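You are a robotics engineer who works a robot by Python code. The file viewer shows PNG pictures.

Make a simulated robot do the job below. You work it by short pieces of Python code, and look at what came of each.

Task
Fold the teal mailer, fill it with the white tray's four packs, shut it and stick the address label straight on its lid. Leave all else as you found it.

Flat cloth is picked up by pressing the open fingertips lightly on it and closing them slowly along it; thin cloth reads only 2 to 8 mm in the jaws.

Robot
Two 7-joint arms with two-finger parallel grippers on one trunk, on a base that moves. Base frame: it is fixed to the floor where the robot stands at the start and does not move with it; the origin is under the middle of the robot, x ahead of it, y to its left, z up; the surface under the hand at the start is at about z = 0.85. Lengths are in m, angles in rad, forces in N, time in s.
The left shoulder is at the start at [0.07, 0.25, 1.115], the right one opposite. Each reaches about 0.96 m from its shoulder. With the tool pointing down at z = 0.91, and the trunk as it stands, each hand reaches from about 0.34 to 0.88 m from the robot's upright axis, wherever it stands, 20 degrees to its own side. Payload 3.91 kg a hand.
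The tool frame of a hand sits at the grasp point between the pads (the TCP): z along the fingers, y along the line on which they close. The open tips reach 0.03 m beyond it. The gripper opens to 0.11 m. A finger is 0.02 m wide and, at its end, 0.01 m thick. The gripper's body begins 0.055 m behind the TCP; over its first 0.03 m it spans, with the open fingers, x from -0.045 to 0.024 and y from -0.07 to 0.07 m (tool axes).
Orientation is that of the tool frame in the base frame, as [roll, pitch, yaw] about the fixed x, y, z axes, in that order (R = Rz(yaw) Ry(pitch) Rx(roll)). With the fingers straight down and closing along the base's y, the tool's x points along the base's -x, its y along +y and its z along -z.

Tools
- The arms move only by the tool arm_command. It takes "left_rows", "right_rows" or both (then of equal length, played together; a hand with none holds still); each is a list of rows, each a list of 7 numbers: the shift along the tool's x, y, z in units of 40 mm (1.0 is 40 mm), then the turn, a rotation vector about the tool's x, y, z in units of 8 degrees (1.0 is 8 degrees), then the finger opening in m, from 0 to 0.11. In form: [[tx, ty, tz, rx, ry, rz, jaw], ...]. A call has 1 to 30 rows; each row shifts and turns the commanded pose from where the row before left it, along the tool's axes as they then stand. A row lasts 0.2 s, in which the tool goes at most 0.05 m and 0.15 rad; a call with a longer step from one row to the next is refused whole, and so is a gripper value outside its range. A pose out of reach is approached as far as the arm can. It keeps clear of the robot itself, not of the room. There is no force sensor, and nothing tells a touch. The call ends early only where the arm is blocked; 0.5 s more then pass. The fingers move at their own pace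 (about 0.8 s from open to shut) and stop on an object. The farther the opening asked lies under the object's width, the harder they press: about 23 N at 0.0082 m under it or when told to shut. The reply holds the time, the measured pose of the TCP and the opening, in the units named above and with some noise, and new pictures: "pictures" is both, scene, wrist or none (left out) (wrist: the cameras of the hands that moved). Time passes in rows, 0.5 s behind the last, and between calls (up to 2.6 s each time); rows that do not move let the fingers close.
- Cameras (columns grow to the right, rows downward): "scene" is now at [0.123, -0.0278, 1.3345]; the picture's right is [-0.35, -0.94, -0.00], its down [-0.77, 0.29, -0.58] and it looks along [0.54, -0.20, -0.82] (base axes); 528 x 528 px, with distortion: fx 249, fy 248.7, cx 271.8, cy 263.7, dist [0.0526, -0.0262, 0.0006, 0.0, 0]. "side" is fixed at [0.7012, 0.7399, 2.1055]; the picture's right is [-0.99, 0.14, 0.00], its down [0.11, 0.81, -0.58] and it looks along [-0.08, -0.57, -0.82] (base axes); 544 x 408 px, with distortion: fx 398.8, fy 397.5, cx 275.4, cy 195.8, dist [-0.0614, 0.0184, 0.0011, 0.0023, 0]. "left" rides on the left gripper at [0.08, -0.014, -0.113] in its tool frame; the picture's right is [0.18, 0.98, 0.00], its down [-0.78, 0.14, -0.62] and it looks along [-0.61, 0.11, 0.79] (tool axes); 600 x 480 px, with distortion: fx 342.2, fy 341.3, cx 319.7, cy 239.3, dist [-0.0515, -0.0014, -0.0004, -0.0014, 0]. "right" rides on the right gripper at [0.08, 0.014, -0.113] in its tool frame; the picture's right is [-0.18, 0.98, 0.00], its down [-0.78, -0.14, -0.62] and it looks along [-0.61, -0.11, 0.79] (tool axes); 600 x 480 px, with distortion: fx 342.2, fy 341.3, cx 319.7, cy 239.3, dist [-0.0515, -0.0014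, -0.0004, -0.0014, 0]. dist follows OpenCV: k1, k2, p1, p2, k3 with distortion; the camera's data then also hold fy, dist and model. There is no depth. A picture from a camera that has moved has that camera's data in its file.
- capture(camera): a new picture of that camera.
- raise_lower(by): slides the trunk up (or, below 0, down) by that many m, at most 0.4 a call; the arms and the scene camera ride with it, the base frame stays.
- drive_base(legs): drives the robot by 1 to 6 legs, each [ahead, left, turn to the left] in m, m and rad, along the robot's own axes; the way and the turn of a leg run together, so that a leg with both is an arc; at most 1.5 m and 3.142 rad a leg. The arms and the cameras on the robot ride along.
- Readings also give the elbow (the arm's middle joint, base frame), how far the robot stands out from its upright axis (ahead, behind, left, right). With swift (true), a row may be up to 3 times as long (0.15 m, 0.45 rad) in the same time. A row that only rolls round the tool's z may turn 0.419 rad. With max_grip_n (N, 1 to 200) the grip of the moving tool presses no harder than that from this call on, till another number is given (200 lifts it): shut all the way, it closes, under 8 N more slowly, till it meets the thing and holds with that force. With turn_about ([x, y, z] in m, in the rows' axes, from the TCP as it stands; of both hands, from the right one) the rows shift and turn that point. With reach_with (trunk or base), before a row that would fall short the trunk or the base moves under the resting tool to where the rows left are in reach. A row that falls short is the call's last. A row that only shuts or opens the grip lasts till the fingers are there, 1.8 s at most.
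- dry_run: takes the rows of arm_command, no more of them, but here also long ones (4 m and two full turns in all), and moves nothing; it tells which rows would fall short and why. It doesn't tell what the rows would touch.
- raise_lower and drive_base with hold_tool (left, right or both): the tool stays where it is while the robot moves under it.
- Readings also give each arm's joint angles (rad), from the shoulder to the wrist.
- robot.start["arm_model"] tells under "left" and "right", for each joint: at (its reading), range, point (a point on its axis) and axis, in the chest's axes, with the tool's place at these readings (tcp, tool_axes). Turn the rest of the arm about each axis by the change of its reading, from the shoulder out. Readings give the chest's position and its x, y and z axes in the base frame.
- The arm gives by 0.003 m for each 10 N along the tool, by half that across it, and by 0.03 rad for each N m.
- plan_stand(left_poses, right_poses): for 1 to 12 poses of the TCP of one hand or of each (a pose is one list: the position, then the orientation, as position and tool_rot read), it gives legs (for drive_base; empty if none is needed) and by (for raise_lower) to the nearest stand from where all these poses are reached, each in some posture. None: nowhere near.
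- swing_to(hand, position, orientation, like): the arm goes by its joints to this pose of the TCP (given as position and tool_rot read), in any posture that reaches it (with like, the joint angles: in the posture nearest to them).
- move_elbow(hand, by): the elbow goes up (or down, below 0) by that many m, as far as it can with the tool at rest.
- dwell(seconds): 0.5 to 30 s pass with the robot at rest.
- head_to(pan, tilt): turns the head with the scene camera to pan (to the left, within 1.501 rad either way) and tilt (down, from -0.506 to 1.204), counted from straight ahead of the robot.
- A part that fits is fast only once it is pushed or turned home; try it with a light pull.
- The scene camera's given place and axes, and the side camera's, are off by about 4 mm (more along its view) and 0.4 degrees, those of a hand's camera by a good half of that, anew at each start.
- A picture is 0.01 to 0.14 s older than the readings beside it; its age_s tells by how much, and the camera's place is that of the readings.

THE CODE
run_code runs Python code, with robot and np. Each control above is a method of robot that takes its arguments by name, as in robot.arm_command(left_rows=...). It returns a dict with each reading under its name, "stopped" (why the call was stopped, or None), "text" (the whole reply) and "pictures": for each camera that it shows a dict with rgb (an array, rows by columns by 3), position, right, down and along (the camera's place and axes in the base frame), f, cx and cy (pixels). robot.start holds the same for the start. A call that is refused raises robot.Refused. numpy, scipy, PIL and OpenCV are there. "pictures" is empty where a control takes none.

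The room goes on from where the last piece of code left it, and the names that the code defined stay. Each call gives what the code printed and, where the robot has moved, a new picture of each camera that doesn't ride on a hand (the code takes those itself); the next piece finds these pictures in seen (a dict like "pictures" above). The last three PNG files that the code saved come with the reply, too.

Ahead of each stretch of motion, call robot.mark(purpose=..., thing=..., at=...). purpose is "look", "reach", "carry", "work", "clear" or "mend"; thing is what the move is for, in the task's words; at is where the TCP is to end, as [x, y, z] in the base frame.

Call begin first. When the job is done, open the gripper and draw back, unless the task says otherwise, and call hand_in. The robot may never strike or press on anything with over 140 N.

Request:
begin()

```text
The code runs in /workdir/runs/start0.
time: 0.0
left_position: [0.6178, 0.0053, 1.1518]
left_tool_rot: [3.14, -0.002, -3.141]
left_opening: 0.1099
left_joint angles: [1.728, 0.183, -1.182, 1.297, 1.614, -2.012, 1.155]
left_elbow: [0.4586, 0.3041, 1.183]
right_position: [0.3679, -0.4467, 1.0667]
right_tool_rot: [3.14, -0.002, -3.14]
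right_opening: 0.1102
right_joint angles: [0.367, 1.908, -0.112, 2.217, -1.159, 1.588, -2.574]
right_elbow: [0.0403, -0.6273, 1.2444]
trunk travel left (down, up): [-0.55, 0.39]
robot x, y, heading: [-0.0004, 0.0016, -0.005]
stands out: [0.671, 0.29, 0.386, 0.714]
chest position: [0.0043, -0.0021, 1.1144]
chest axes: [[1.0, 0.0, -0.0032], [0.0, 1.0, 0.0017], [0.0032, -0.0017, 1.0]]
head pan, tilt: [-0.356, 0.951]
at 0 s; pictures: scene, side
```

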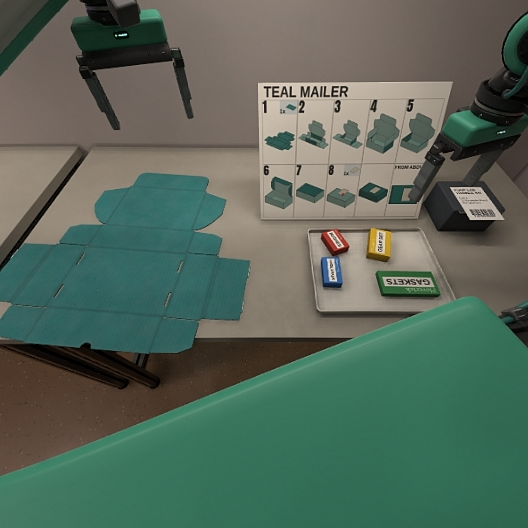

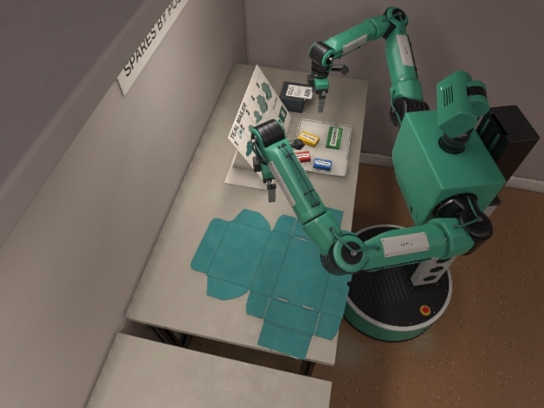

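```python
import cv2, json
from PIL import Image
st=robot.start
print({k:v for k,v in st.items() if k not in ('pictures','text')})
for k,p in st['pictures'].items():
    print(k,{a:b for a,b in p.items() if a!='rgb'})
def save(p,name,crop=None,s=2):
    im=p['rgb'] if isinstance(p,dict) else p
    if crop: im=im[crop[1]:crop[3],crop[0]:crop[2]]
    im=cv2.resize(im,None,fx=s,fy=s,interpolation=cv2.INTER_CUBIC)
    Image.fromarray(im).save(name)
save(st['pictures']['scene'],'card.png',(250,70,460,230),6)
L=robot.capture(camera='left'); R=robot.capture(camera='right')
print(L.keys())
save(L['pictures']['left'],'l.png',s=2); save(R['pictures']['right'],'r.png',s=2)
```

```text
{'stopped': None, 'time': 0.0, 'left_position': [0.6178, 0.0053, 1.1518], 'left_tool_rot': [3.14, -0.002, -3.141], 'left_opening': 0.1099, 'left_joint angles': [1.728, 0.183, -1.182, 1.297, 1.614, -2.012, 1.155], 'left_elbow': [0.4586, 0.3041, 1.183], 'right_position': [0.3679, -0.4467, 1.0667], 'right_tool_rot': [3.14, -0.002, -3.14], 'right_opening': 0.1102, 'right_joint angles': [0.367, 1.908, -0.112, 2.217, -1.159, 1.588, -2.574], 'right_elbow': [0.0403, -0.6273, 1.2444], 'trunk travel left (down, up)': [-0.55, 0.39], 'robot x, y, heading': [-0.0004, 0.0016, -0.005], 'stands out': [0.671, 0.29, 0.386, 0.714], 'chest position': [0.0043, -0.0021, 1.1144], 'chest axes': [[1.0, 0.0, -0.0032], [0.0, 1.0, 0.0017], [0.0032, -0.0017, 1.0]], 'head pan, tilt': [-0.356, 0.951], 'arm_model': {'left': {'at': [1.72857, 0.18326, -1.18194, 1.2973, 1.61356, -2.01149, 1.15471], 'range': [[-1.15192, 2.96706], [-0.40143, 2.56563], [-2.56563, 2.56563], [0.03491, 2.51327], [-2.86234, 2.86234], [-2.00713, 2.00713], [-3.00197, 3.00197]], 'point': [[0.0664, 0.1763, 0.0003], [0.0664, 0.2519, 0.0001], [0.1829, 0.2738, 0.019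], [0.4567, 0.3067, 0.0711], [0.518, 0.2173, 0.1229], [0.6095, 0.0094, 0.2312], [0.6098, 0.0093, 0.1762]], 'axis': [[0.0, -1.0, 0.0017], [-0.1603, 0.0016, 0.9871], [-0.9705, -0.1825, -0.1573], [0.2165, -0.3743, -0.9017], [-0.3639, 0.8261, -0.4303], [-0.9143, -0.4049, -0.004], [-0.0053, 0.0021, 1.0]], 'slides': [False, False, False, False, False, False, False], 'tcp': [0.6105, 0.009, 0.0412], 'tool_axes': [[-1.0, -0.0007, -0.0053], [-0.0007, 1.0, -0.0021], [0.0053, -0.0021, -1.0]]}, 'right': {'at': [0.36669, 1.90834, -0.1124, 2.21657, -1.15838, 1.5886, -2.57384], 'range': [[-1.15192, 2.96706], [-0.40143, 2.56563], [-2.56563, 2.56563], [0.03491, 2.51327], [-2.86234, 2.86234], [-2.00713, 2.00713], [-3.00197, 3.00197]], 'point': [[0.0664, -0.1725, 0.0008], [0.0664, -0.2481, 0.001], [0.052, -0.3613, 0.0382], [0.0378, -0.6261, 0.1303], [0.1473, -0.5779, 0.1409], [0.3592, -0.4425, 0.1463], [0.3595, -0.4425, 0.0913]], 'axis': [[0.0, -1.0, 0.0017], [-0.9324, -0.0006, -0.3615], [-0.1197, -0.9431, 0.3103], [-0.2343, 0.3305, 0.9142], [0.8425, 0.5383, 0.0213], [-0.5383, 0.8427, -0.0042], [0.0053, -0.0017, -1.0]], 'slides': [False, False, False, False, False, False, False], 'tcp': [0.3602, -0.4428, -0.0437], 'tool_axes': [[-1.0, -0.0008, -0.0053], [-0.0007, 1.0, -0.0017], [0.0053, -0.0017, -1.0]]}}}
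scene {'position': array([ 0.123 , -0.0278,  1.3345]), 'right': array([-3.491e-01, -9.371e-01, -4.000e-04]), 'down': array([-0.765 ,  0.2853, -0.5774]), 'along': array([ 0.5412, -0.2012, -0.8165]), 'f': 249.0, 'cx': 271.8, 'cy': 263.7, 'fy': 248.7, 'dist': array([ 0.0526, -0.0262,  0.0006,  0.    ,  0.    ]), 'model': 'radial', 'age_s': 0.024}
right {'position': array([ 0.2879, -0.4316,  1.1807]), 'right': array([1.78e-01, 9.84e-01, 5.00e-04]), 'down': array([ 0.7764, -0.1407,  0.6143]), 'along': array([ 0.6046, -0.1089, -0.7891]), 'f': 342.2, 'cx': 319.7, 'cy': 239.3, 'fy': 341.3, 'dist': array([-0.0515, -0.0014, -0.0004, -0.0014,  0.    ]), 'model': 'radial', 'age_s': 0.028}
left {'position': array([ 0.536 , -0.0096,  1.2646]), 'right': array([-0.1787,  0.9839,  0.0016]), 'down': array([0.7765, 0.1401, 0.6144]), 'along': array([ 0.6043,  0.1111, -0.789 ]), 'f': 342.2, 'cx': 319.7, 'cy': 239.3, 'fy': 341.3, 'dist': array([-0.0515, -0.0014, -0.0004, -0.0014,  0.    ]), 'model': 'radial', 'age_s': 0.018}
side {'position': array([0.7012, 0.7399, 2.1055]), 'right': array([-0.9903,  0.139 ,  0.    ]), 'down': array([ 0.1134,  0.8078, -0.5785]), 'along': array([-0.0804, -0.5729, -0.8157]), 'f': 398.8, 'cx': 275.4, 'cy': 195.8, 'fy': 397.5, 'dist': array([-0.0614,  0.0184,  0.0011,  0.0023,  0.    ]), 'model': 'radial', 'age_s': 0.121}
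dict_keys(['stopped', 'text', 'taken', 'pictures'])
at 0 s; pictures: card.png, l.png, r.png
```

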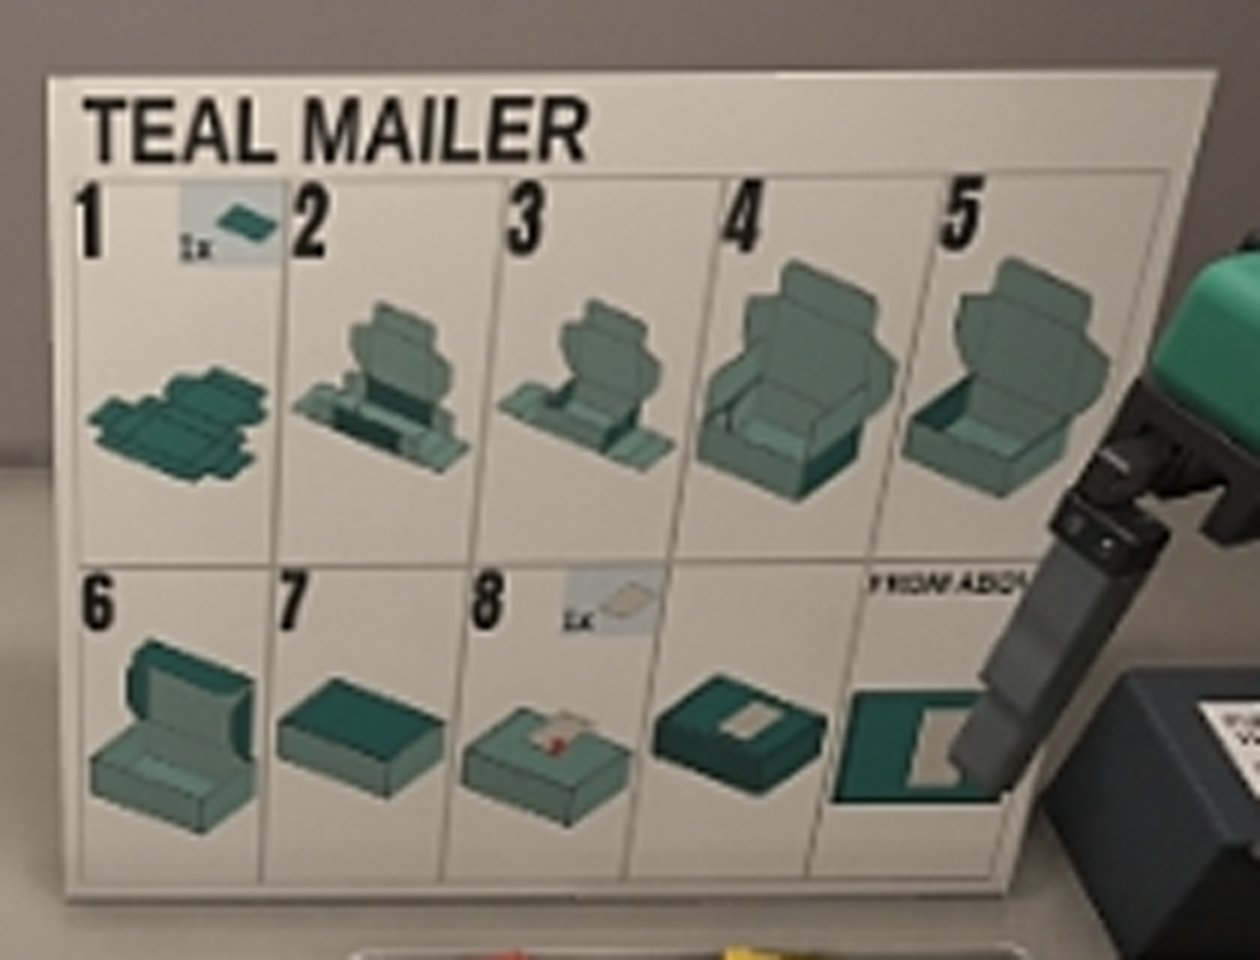

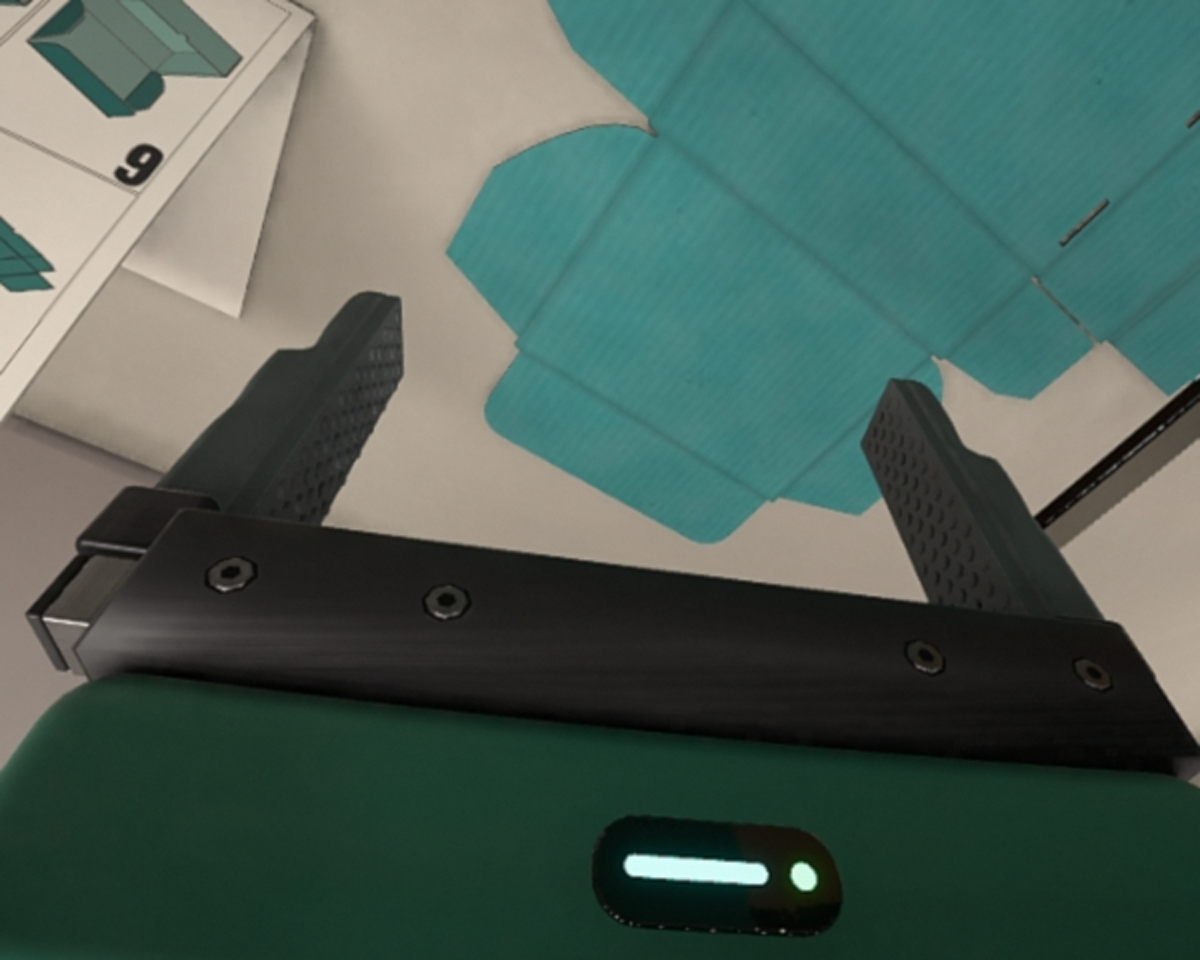

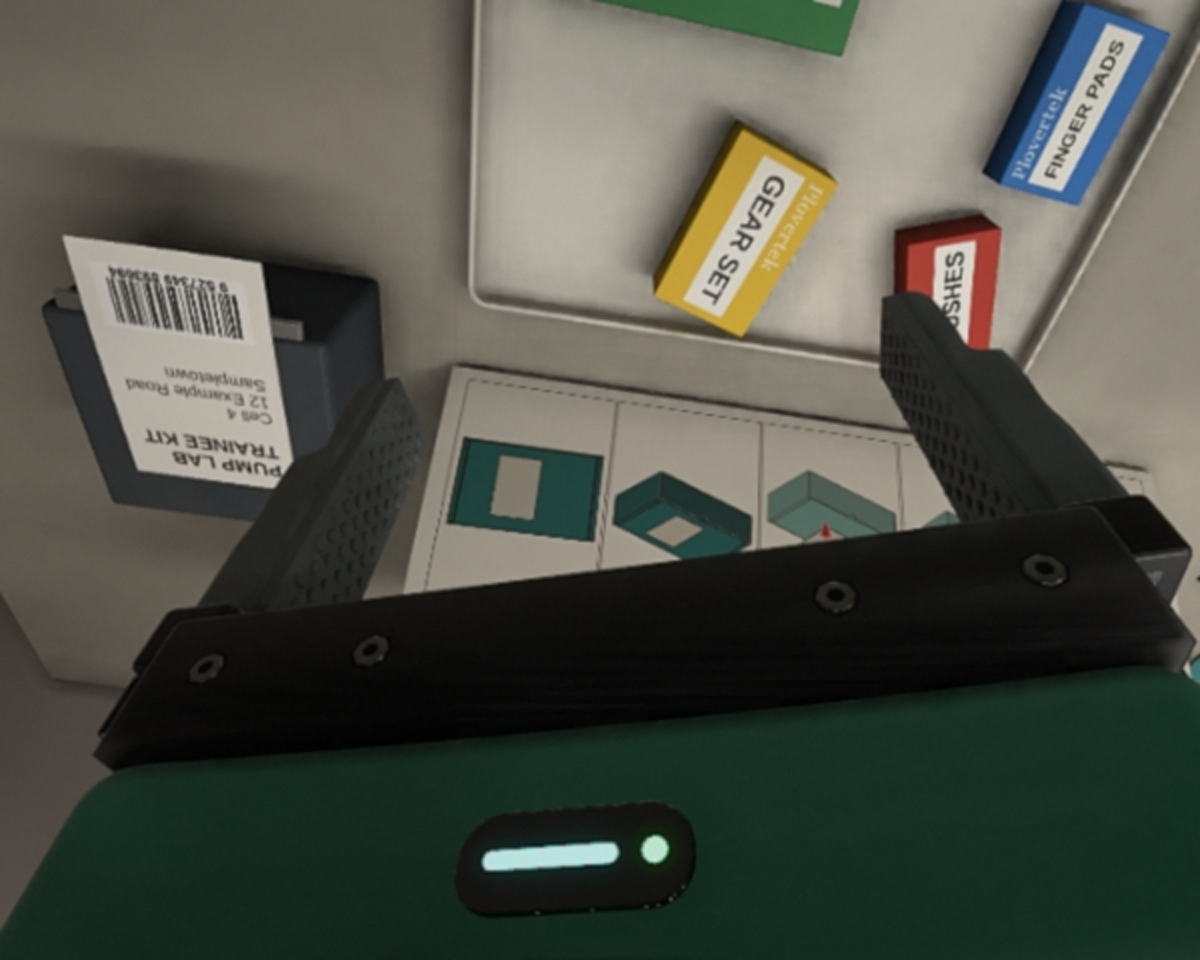

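```python
from scipy.spatial.transform import Rotation as Rot
def proj(p,P):
    P=np.asarray(P,float); d=P-p['position']
    x=d@p['right']; y=d@p['down']; z=d@p['along']
    x=x/z; y=y/z; k1,k2,p1,p2,k3=p['dist']; r2=x*x+y*y
    f=1+k1*r2+k2*r2*r2+k3*r2**3
    xd=x*f+2*p1*x*y+p2*(r2+2*x*x); yd=y*f+p1*(r2+2*y*y)+2*p2*x*y
    u=p['f']*xd+p['cx']; v=p['fy']*yd+p['cy']
    bad=(z<=0)|(r2>2.6)
    u=np.where(bad,-1e4,u); v=np.where(bad,-1e4,v)
    return np.stack([u,v],-1)
def ray(p,uv):
    K=np.array([[p['f'],0,p['cx']],[0,p['fy'],p['cy']],[0,0,1]])
    xy=cv2.undistortPointsIter(np.array(uv,float).reshape(-1,1,2),K,np.array(p['dist'],float),None,None,(3,100,1e-10)).reshape(-1,2)
    d=xy[:,:1]*p['right']+xy[:,1:]*p['down']+p['along']
    d/=np.linalg.norm(d,axis=1,keepdims=True)
    return d[0] if np.ndim(uv)==1 else d
def onz(p,uv,z):
    d=ray(p,uv); t=(z-p['position'][2])/d[...,2]
    return p['position']+d*np.asarray(t)[...,None]
def tri(*obs):
    A=np.zeros((3,3));b=np.zeros(3)
    for p,uv in obs:
        d=ray(p,uv);M=np.eye(3)-np.outer(d,d);A+=M;b+=M@p['position']
    X=np.linalg.solve(A,b)
    return X,[np.round(proj(p,X)-uv,1) for p,uv in obs]
def ortho(p,name,xr,yr,z=0.85,res=0.0006,grid=0.05,gain=1.0):
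    xs=np.arange(xr[1],xr[0],-res); ys=np.arange(yr[1],yr[0],-res)
    X,Y=np.meshgrid(xs,ys,indexing='ij')
    uv=proj(p,np.stack([X,Y,np.full_like(X,z)],-1)).astype(np.float32)
    im=cv2.remap(p['rgb'],uv[...,0],uv[...,1],cv2.INTER_CUBIC)
    im=np.clip(im*gain,0,255).astype(np.uint8)
    raw=im.copy()
    if grid:
        for x in np.arange(np.ceil(xr[0]/grid)*grid,xr[1],grid):
            r=int(round((xr[1]-x)/res)); cv2.putText(im,'%.2f'%x,(2,r-2),0,0.4,(255,255,0),1)
            for y in np.arange(np.ceil(yr[0]/grid)*grid,yr[1],grid):
                c=int(round((yr[1]-y)/res)); cv2.drawMarker(im,(c,r),(255,255,0),cv2.MARKER_CROSS,7,1)
        for y in np.arange(np.ceil(yr[0]/grid)*grid,yr[1],grid):
            c=int(round((yr[1]-y)/res)); cv2.putText(im,'%.2f'%y,(c+2,12),0,0.4,(255,255,0),1)
    if name: Image.fromarray(im).save(name)
    return raw
P0=st['pictures']
def avgcap(cam,n=6):
    ps=[robot.capture(camera=cam)['pictures'][cam] for i in range(n)]
    p=dict(ps[-1]); p['rgb']=np.mean([q['rgb'].astype(float) for q in ps],0).round().astype(np.uint8)
    for k in ('position','right','down','along'): p[k]=np.mean([q[k] for q in ps],0)
    return p
S0=avgcap('scene'); D0=avgcap('side'); L0=avgcap('left'); R0=avgcap('right')
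ortho(S0,'a.png',(0.2,0.85),(-0.2,0.5),gain=1.4)
ortho(D0,'b.png',(0.2,0.85),(-0.2,0.5),gain=1.4)
ortho(L0,'c.png',(0.2,0.85),(-0.2,0.5),gain=1.2)
```

```text
at 0 s; pictures: a.png, b.png, c.png
```

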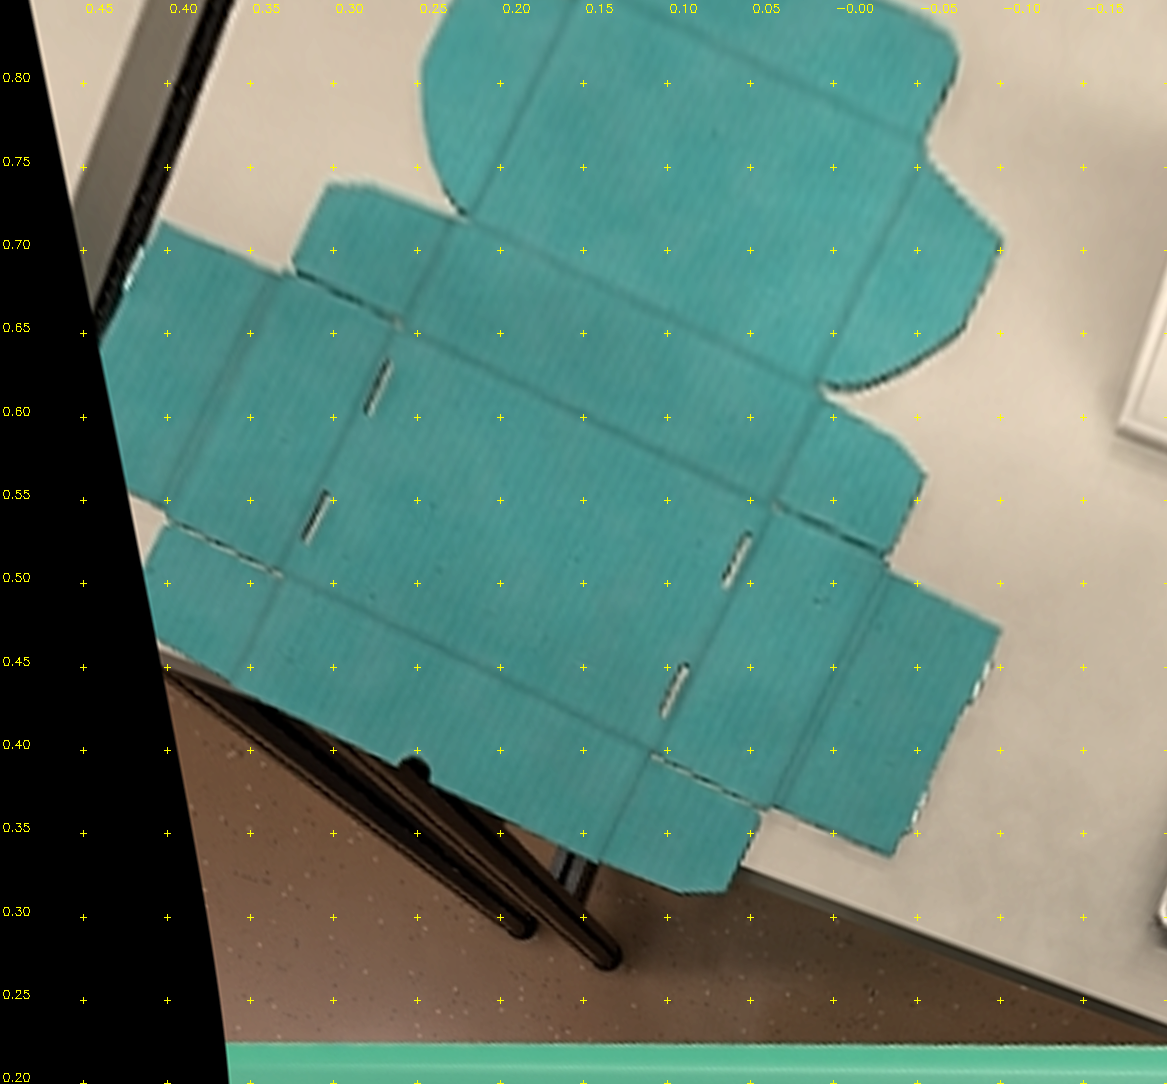

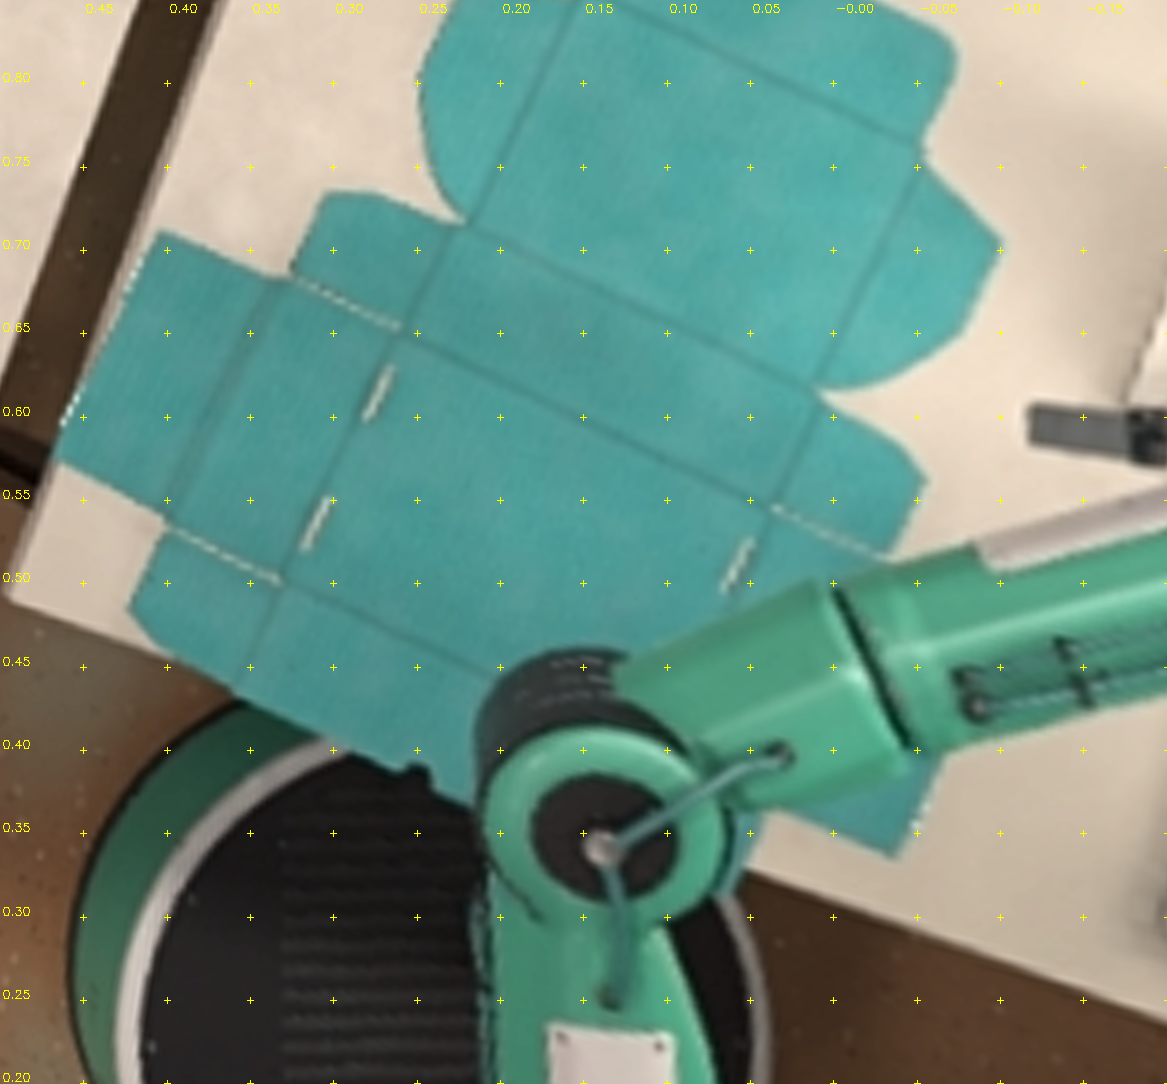

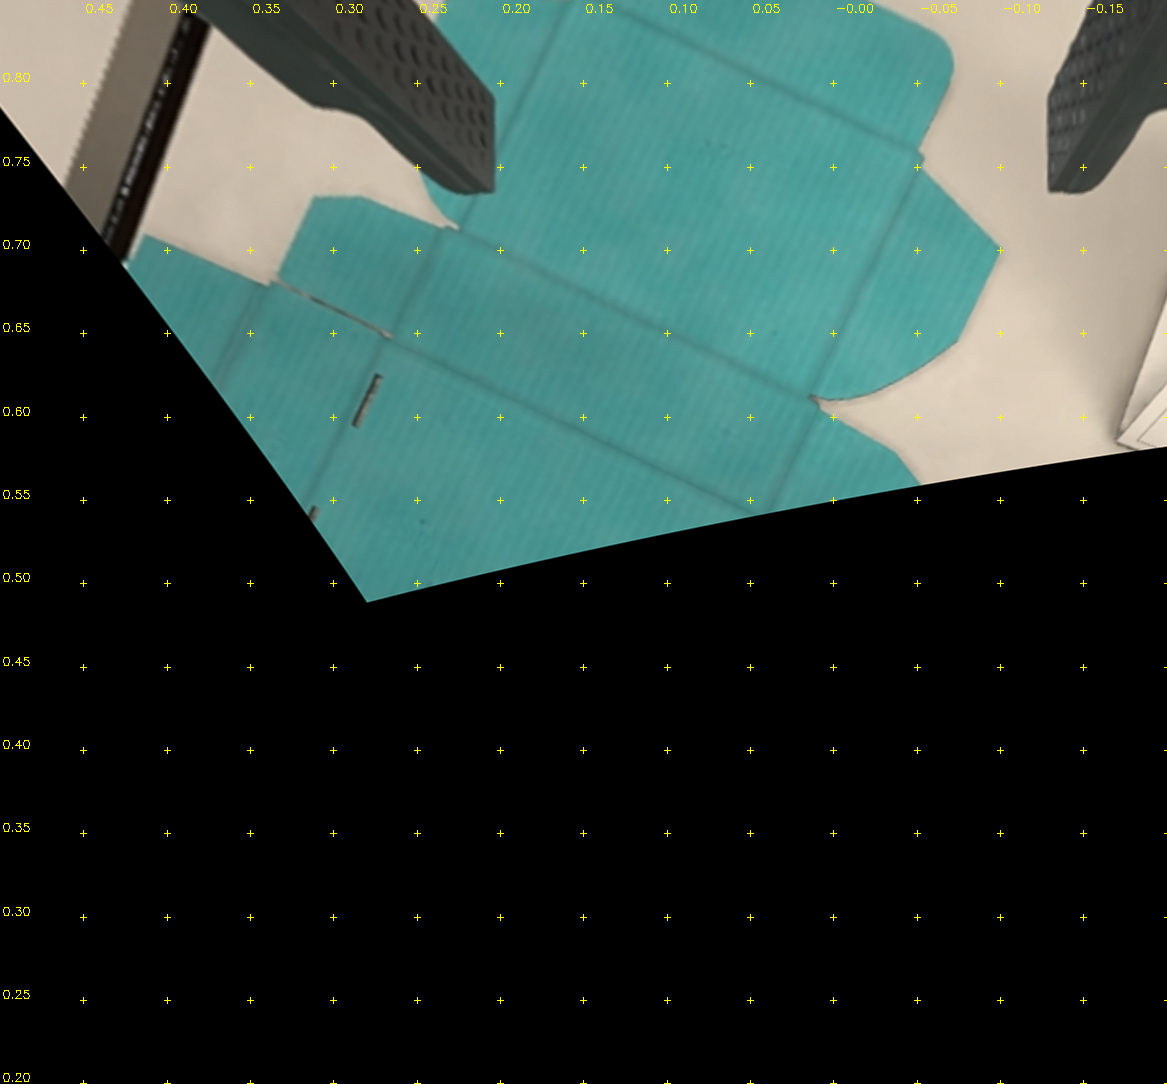

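```python
def frame(o,yaw):
    T=np.eye(4);T[:3,:3]=Rot.from_euler('z',yaw).as_matrix();T[:3,3]=o;return T
def orthoF(p,name,T,xr,yr,z=0.0,res=0.0006,grid=0.05,gain=1.0):
    q=dict(p);R=T[:3,:3]
    q['position']=R.T@(p['position']-T[:3,3])
    for k in('right','down','along'): q[k]=R.T@p[k]
    return ortho(q,name,xr,yr,z,res,grid,gain)
B=frame([0.524,0.184,0.85],np.radians(-25.6))
orthoF(S0,'a.png',B,(-0.22,0.45),(-0.33,0.33),z=0.003,gain=1.4)
orthoF(D0,'b.png',B,(-0.22,0.45),(-0.33,0.33),z=0.003,gain=1.3)
save(S0,'card.png',(255,78,458,225),7)
```

```text
at 0 s; pictures: a.png, b.png, card.png
```

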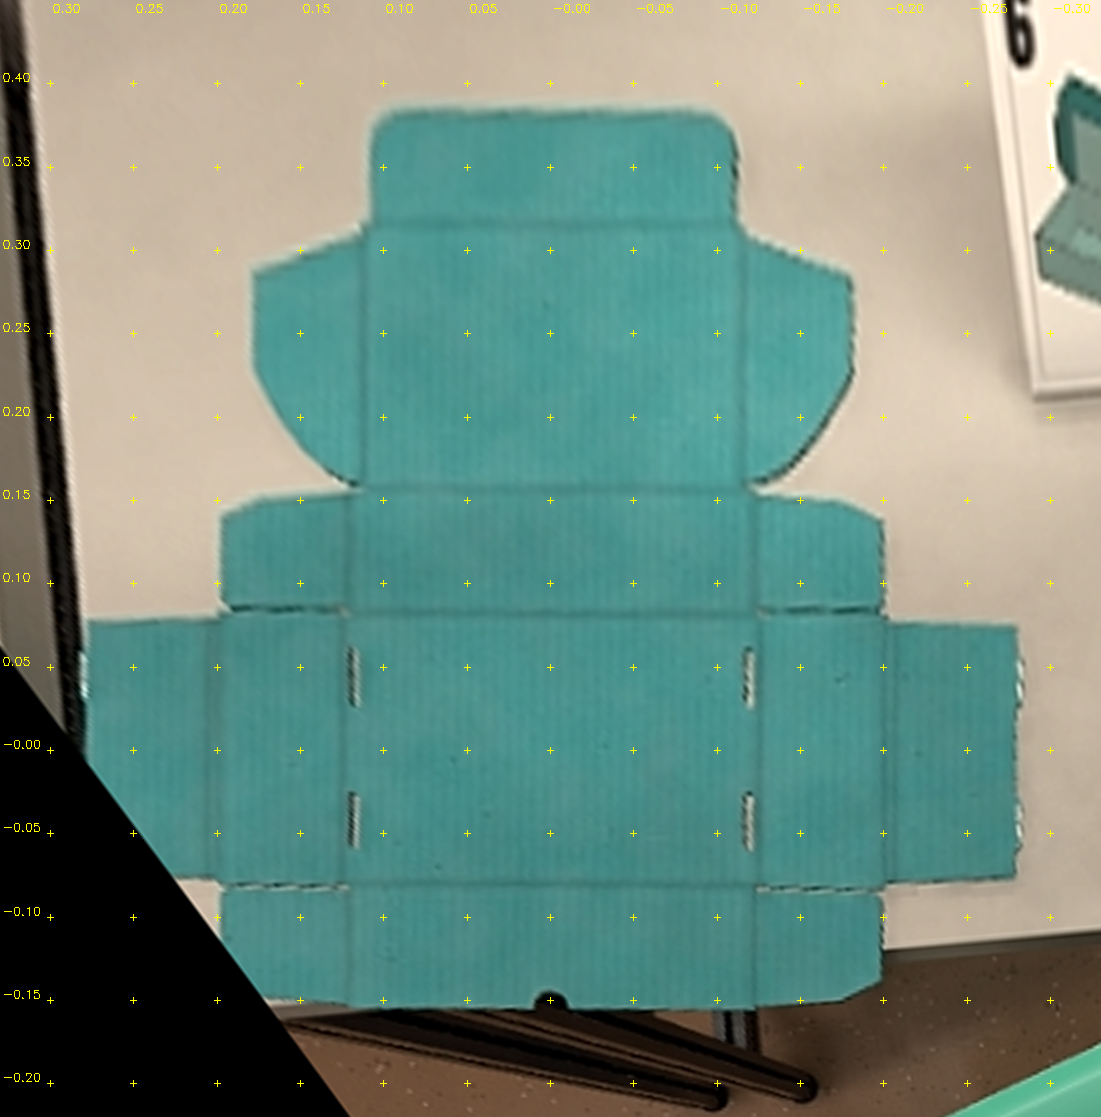

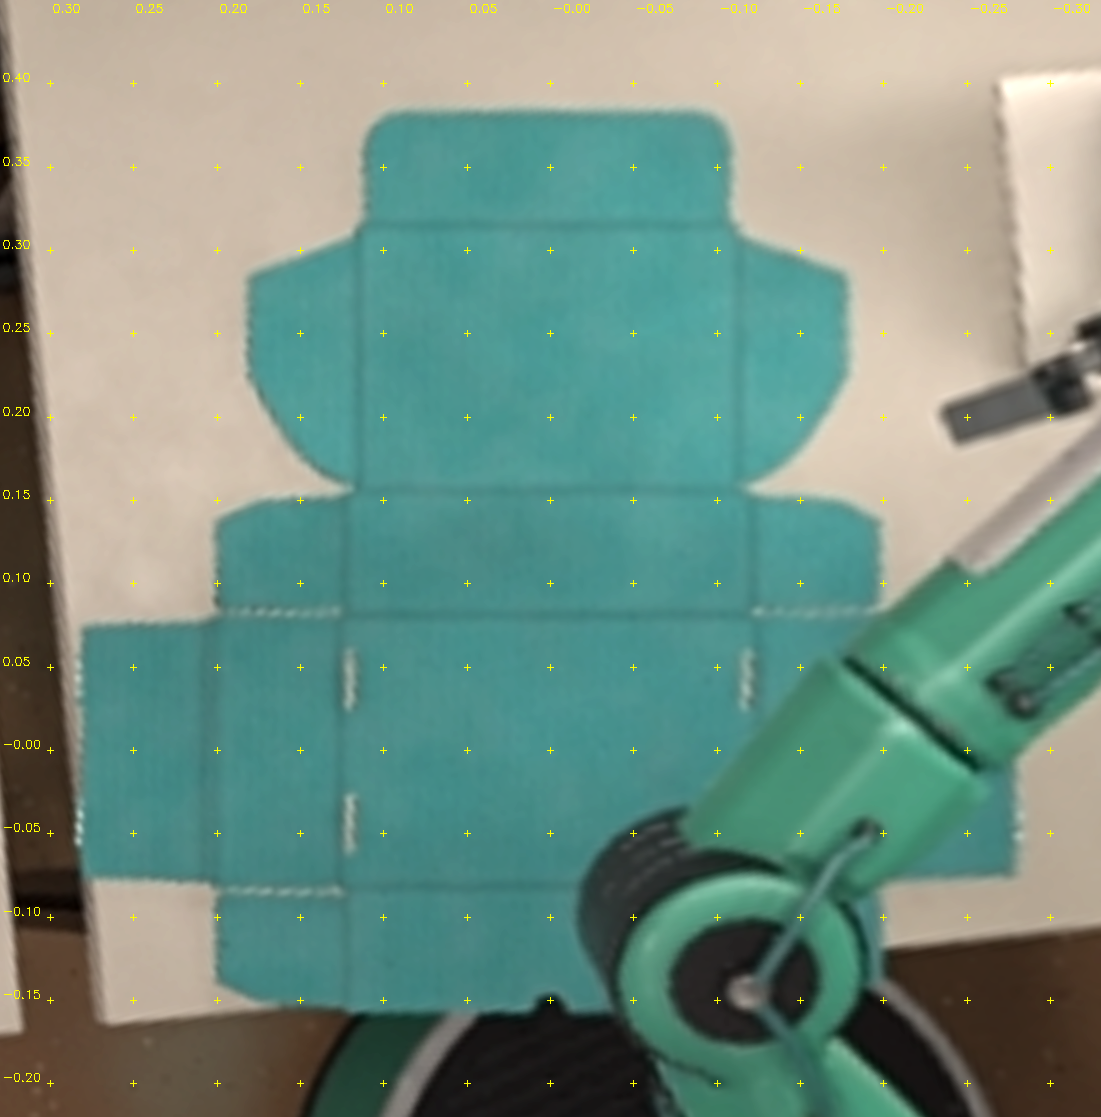

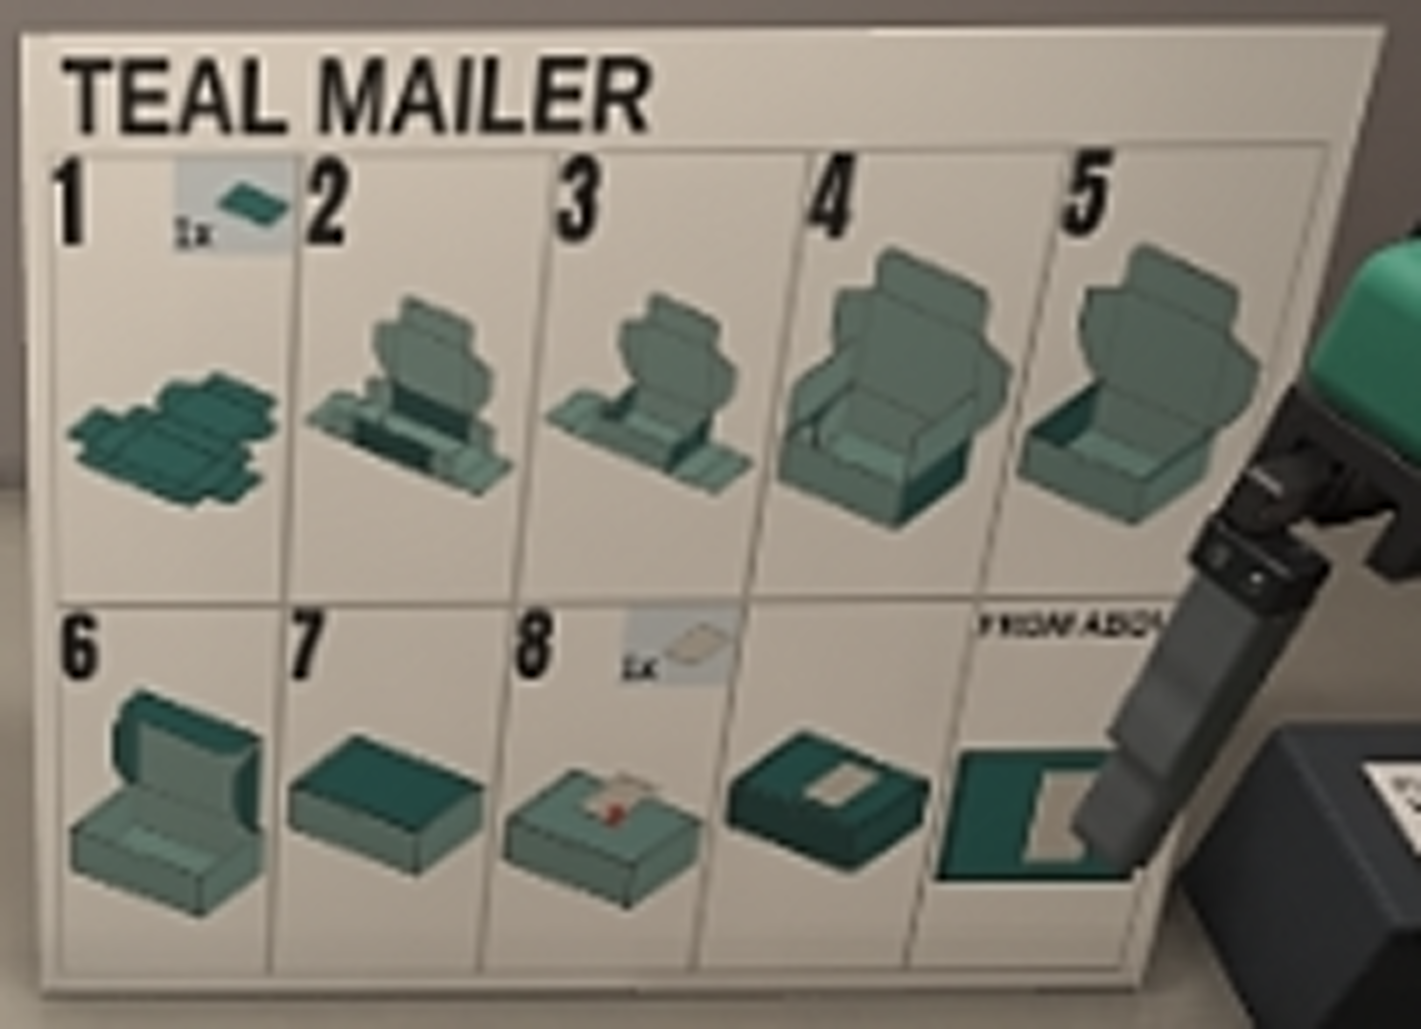

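```python
save(S0,'a.png',(40,0,220,150),6)
save(D0,'b.png',(225,0,425,215),5)
ortho(S0,'c.png',(0.05,0.75),(-0.85,-0.05),z=0.875,res=0.0007,gain=1.4)
```

```text
at 0 s; pictures: a.png, b.png, c.png
```

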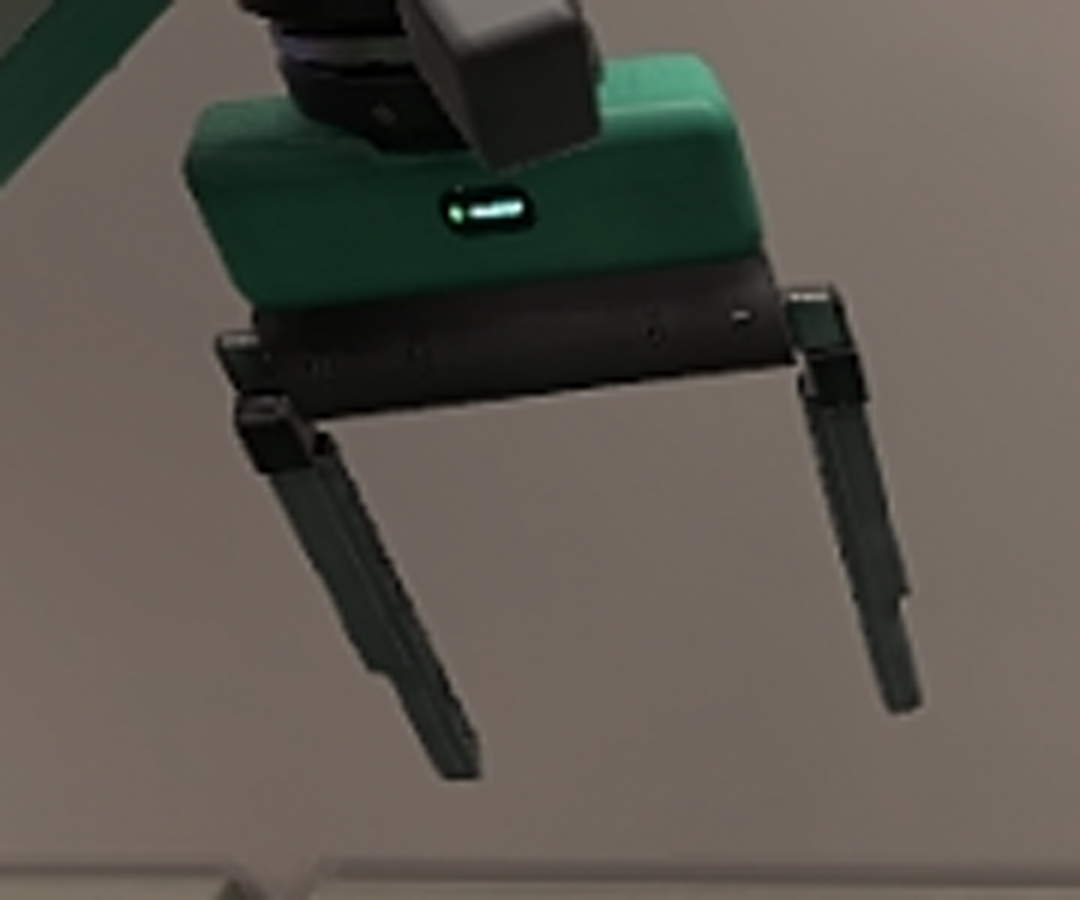

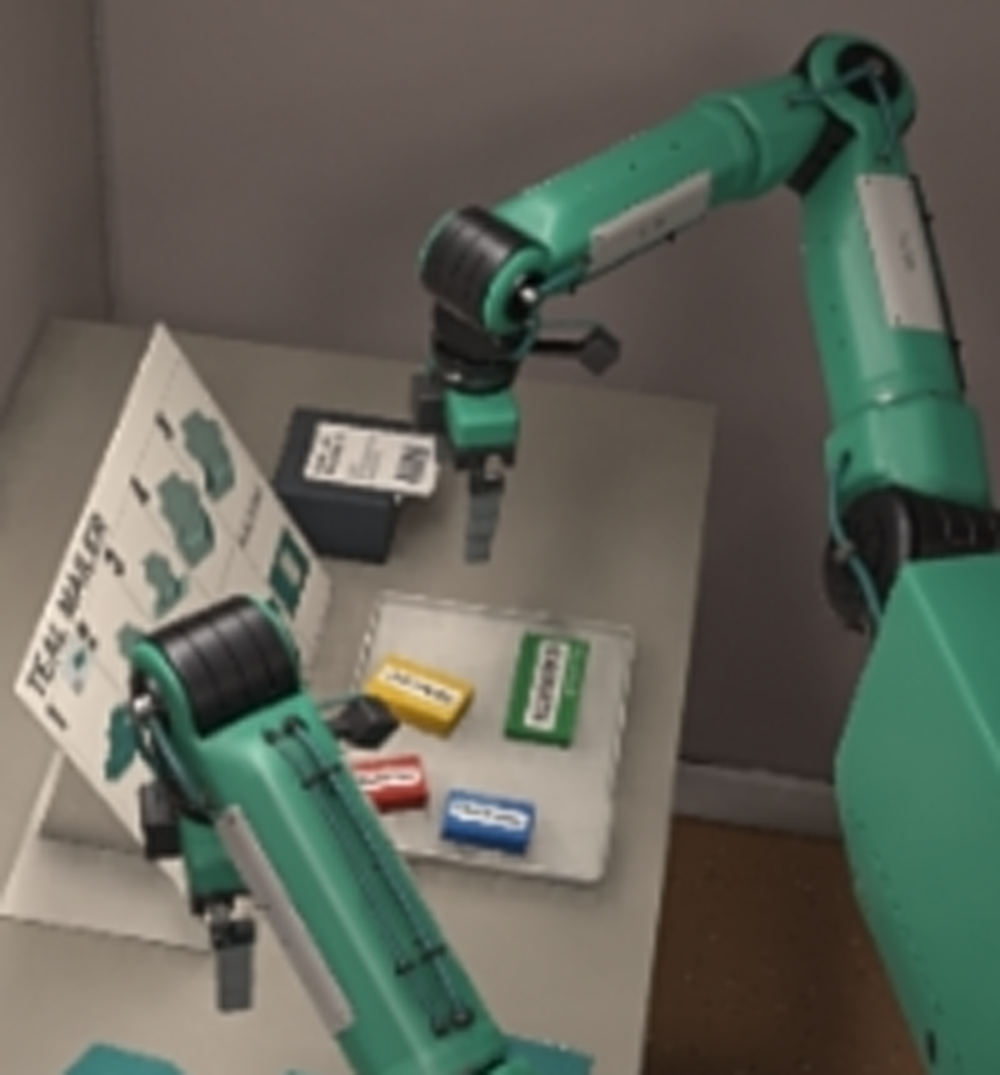

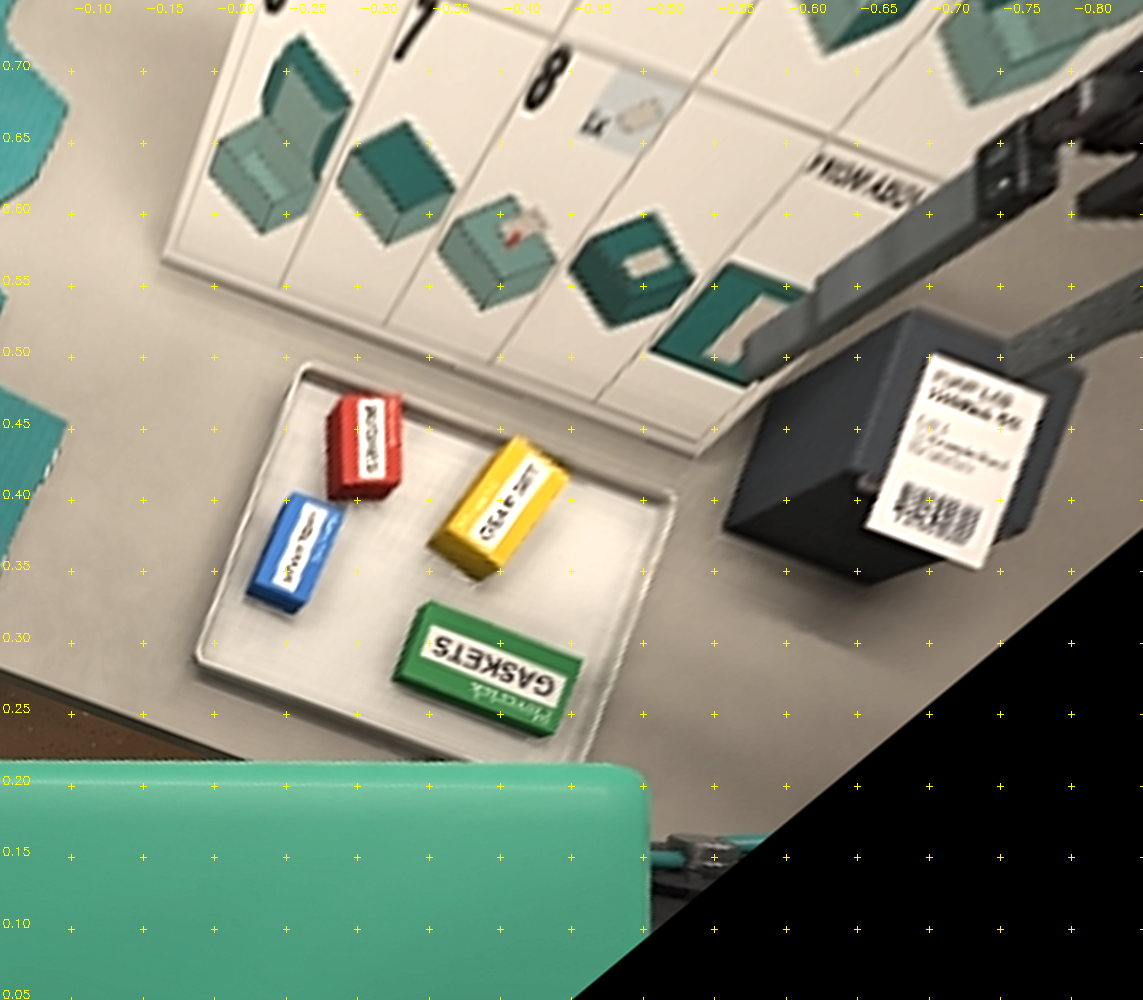

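```python
from scipy.spatial.transform import Slerp
from scipy.optimize import least_squares
rad=np.radians; deg=np.degrees
np.set_printoptions(precision=4,suppress=True,linewidth=160)
def pose(p,R):
    T=np.eye(4);T[:3,:3]=R;T[:3,3]=p;return T
def rd2T(r,h): return pose(r[h+'_position'],Rot.from_euler('xyz',r[h+'_tool_rot']).as_matrix())
def Rv(ax,a): ax=np.array(ax,float);return Rot.from_rotvec(ax/np.linalg.norm(ax)*rad(a)).as_matrix()
def unit(v): v=np.array(v,float);return v/np.linalg.norm(v)
def ori(z,x=None,y=None):
    z=unit(z)
    if x is not None: x=np.array(x,float);x=unit(x-z*(x@z));y=np.cross(z,x)
    else: y=np.array(y,float);y=unit(y-z*(y@z));x=np.cross(y,z)
    return np.stack([x,y,z],1)
def at(p,R,off=(0,0,0.03)):  # pose whose tool point off lies at p
    return pose(np.array(p,float)-R@np.array(off,float),R)
def about(p,ax,a):
    R=Rv(ax,a);p=np.array(p,float);return pose(p-R@p,R)
def tr(*v): return pose(np.array(v,float).ravel(),np.eye(3))
inv=np.linalg.inv
def ap(T,p): return np.asarray(p,float)@T[:3,:3].T+T[:3,3]
AM=st['arm_model']
def fk(h,q,full=False):
    m=AM[h];T=np.eye(4);pts=[]
    for i in range(7):
        pts.append(ap(T,m['point'][i]))
        R=Rot.from_rotvec(unit(m['axis'][i])*(q[i]-m['at'][i])).as_matrix();p=np.array(m['point'][i])
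        T=T@pose(p-R@p,R)
    A=np.array(m['tool_axes']).T
    Tt=T@pose(m['tcp'],Rot.from_matrix(A).as_matrix())
    return (Tt,np.array(pts)) if full else Tt
def chestT(r): return pose(r['chest position'],Rot.from_matrix(np.array(r['chest axes']).T).as_matrix())
def ik(h,T,C,q0,w=0.002):
    Tc=inv(C)@T;rg=np.array(AM[h]['range']);q0=np.clip(q0,rg[:,0]+.031,rg[:,1]-.031)
    def f(q):
        F=fk(h,q);return np.r_[F[:3,3]-Tc[:3,3],0.2*Rot.from_matrix(F[:3,:3].T@Tc[:3,:3]).as_rotvec(),w*(q-q0)]
    s=least_squares(f,q0,bounds=(rg[:,0]+.03,rg[:,1]-.03),max_nfev=60)
    return s.x,np.linalg.norm(s.fun[:6])
for h in('left','right'):
    print(chestT(st)@fk(h,st[h+'_joint angles'])-rd2T(st,h))
# triangulate a few blank features
def opx(T,xr,yr,res,c,r,z): return ap(T,[xr[1]-r*res,yr[1]-c*res,z])
def o2u(p,c,r): return proj(p,opx(np.eye(4),(0.2,0.85),(-0.2,0.5),0.0006,c,r,0.85))
for a,b,c in [((1002,241),(1003,241),(1001,249)),((378,387),(379,393),(367,401)),((927,148),(921,147),(921,152)),((398,323),(400,327),(390,337))]:
    print(tri((S0,o2u(S0,*a)),(D0,o2u(D0,*b)),(L0,o2u(L0,*c))))
```

```text
[[-0.     -0.0002  0.0028 -0.0029]
 [-0.0002  0.     -0.0016  0.0015]
 [-0.0028 -0.0017 -0.      0.0015]
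 [ 0.      0.      0.      0.    ]]
[[ 0.      0.0001  0.0055 -0.0034]
 [ 0.0001  0.     -0.0016  0.002 ]
 [-0.0055 -0.0016  0.      0.0022]
 [ 0.      0.      0.      0.    ]]
(array([ 0.7035, -0.1011,  0.8502]), [array([0.1, 0.4]), array([0.5, 0.1]), array([-0.5,  2.3])])
(array([0.6121, 0.2735, 0.8548]), [array([-1.6,  0.7]), array([ 0.7, -0.3]), array([-3.6,  2.4])])
(array([ 0.7614, -0.0543,  0.8482]), [array([-0.5,  0.6]), array([ 0.1, -0.2]), array([-1.2,  0.9])])
(array([0.6509, 0.2612, 0.8538]), [array([-1.1,  0.6]), array([ 0.9, -0.2]), array([-3.2,  2.7])])
at 0 s; pictures: none, as the robot has not moved
```

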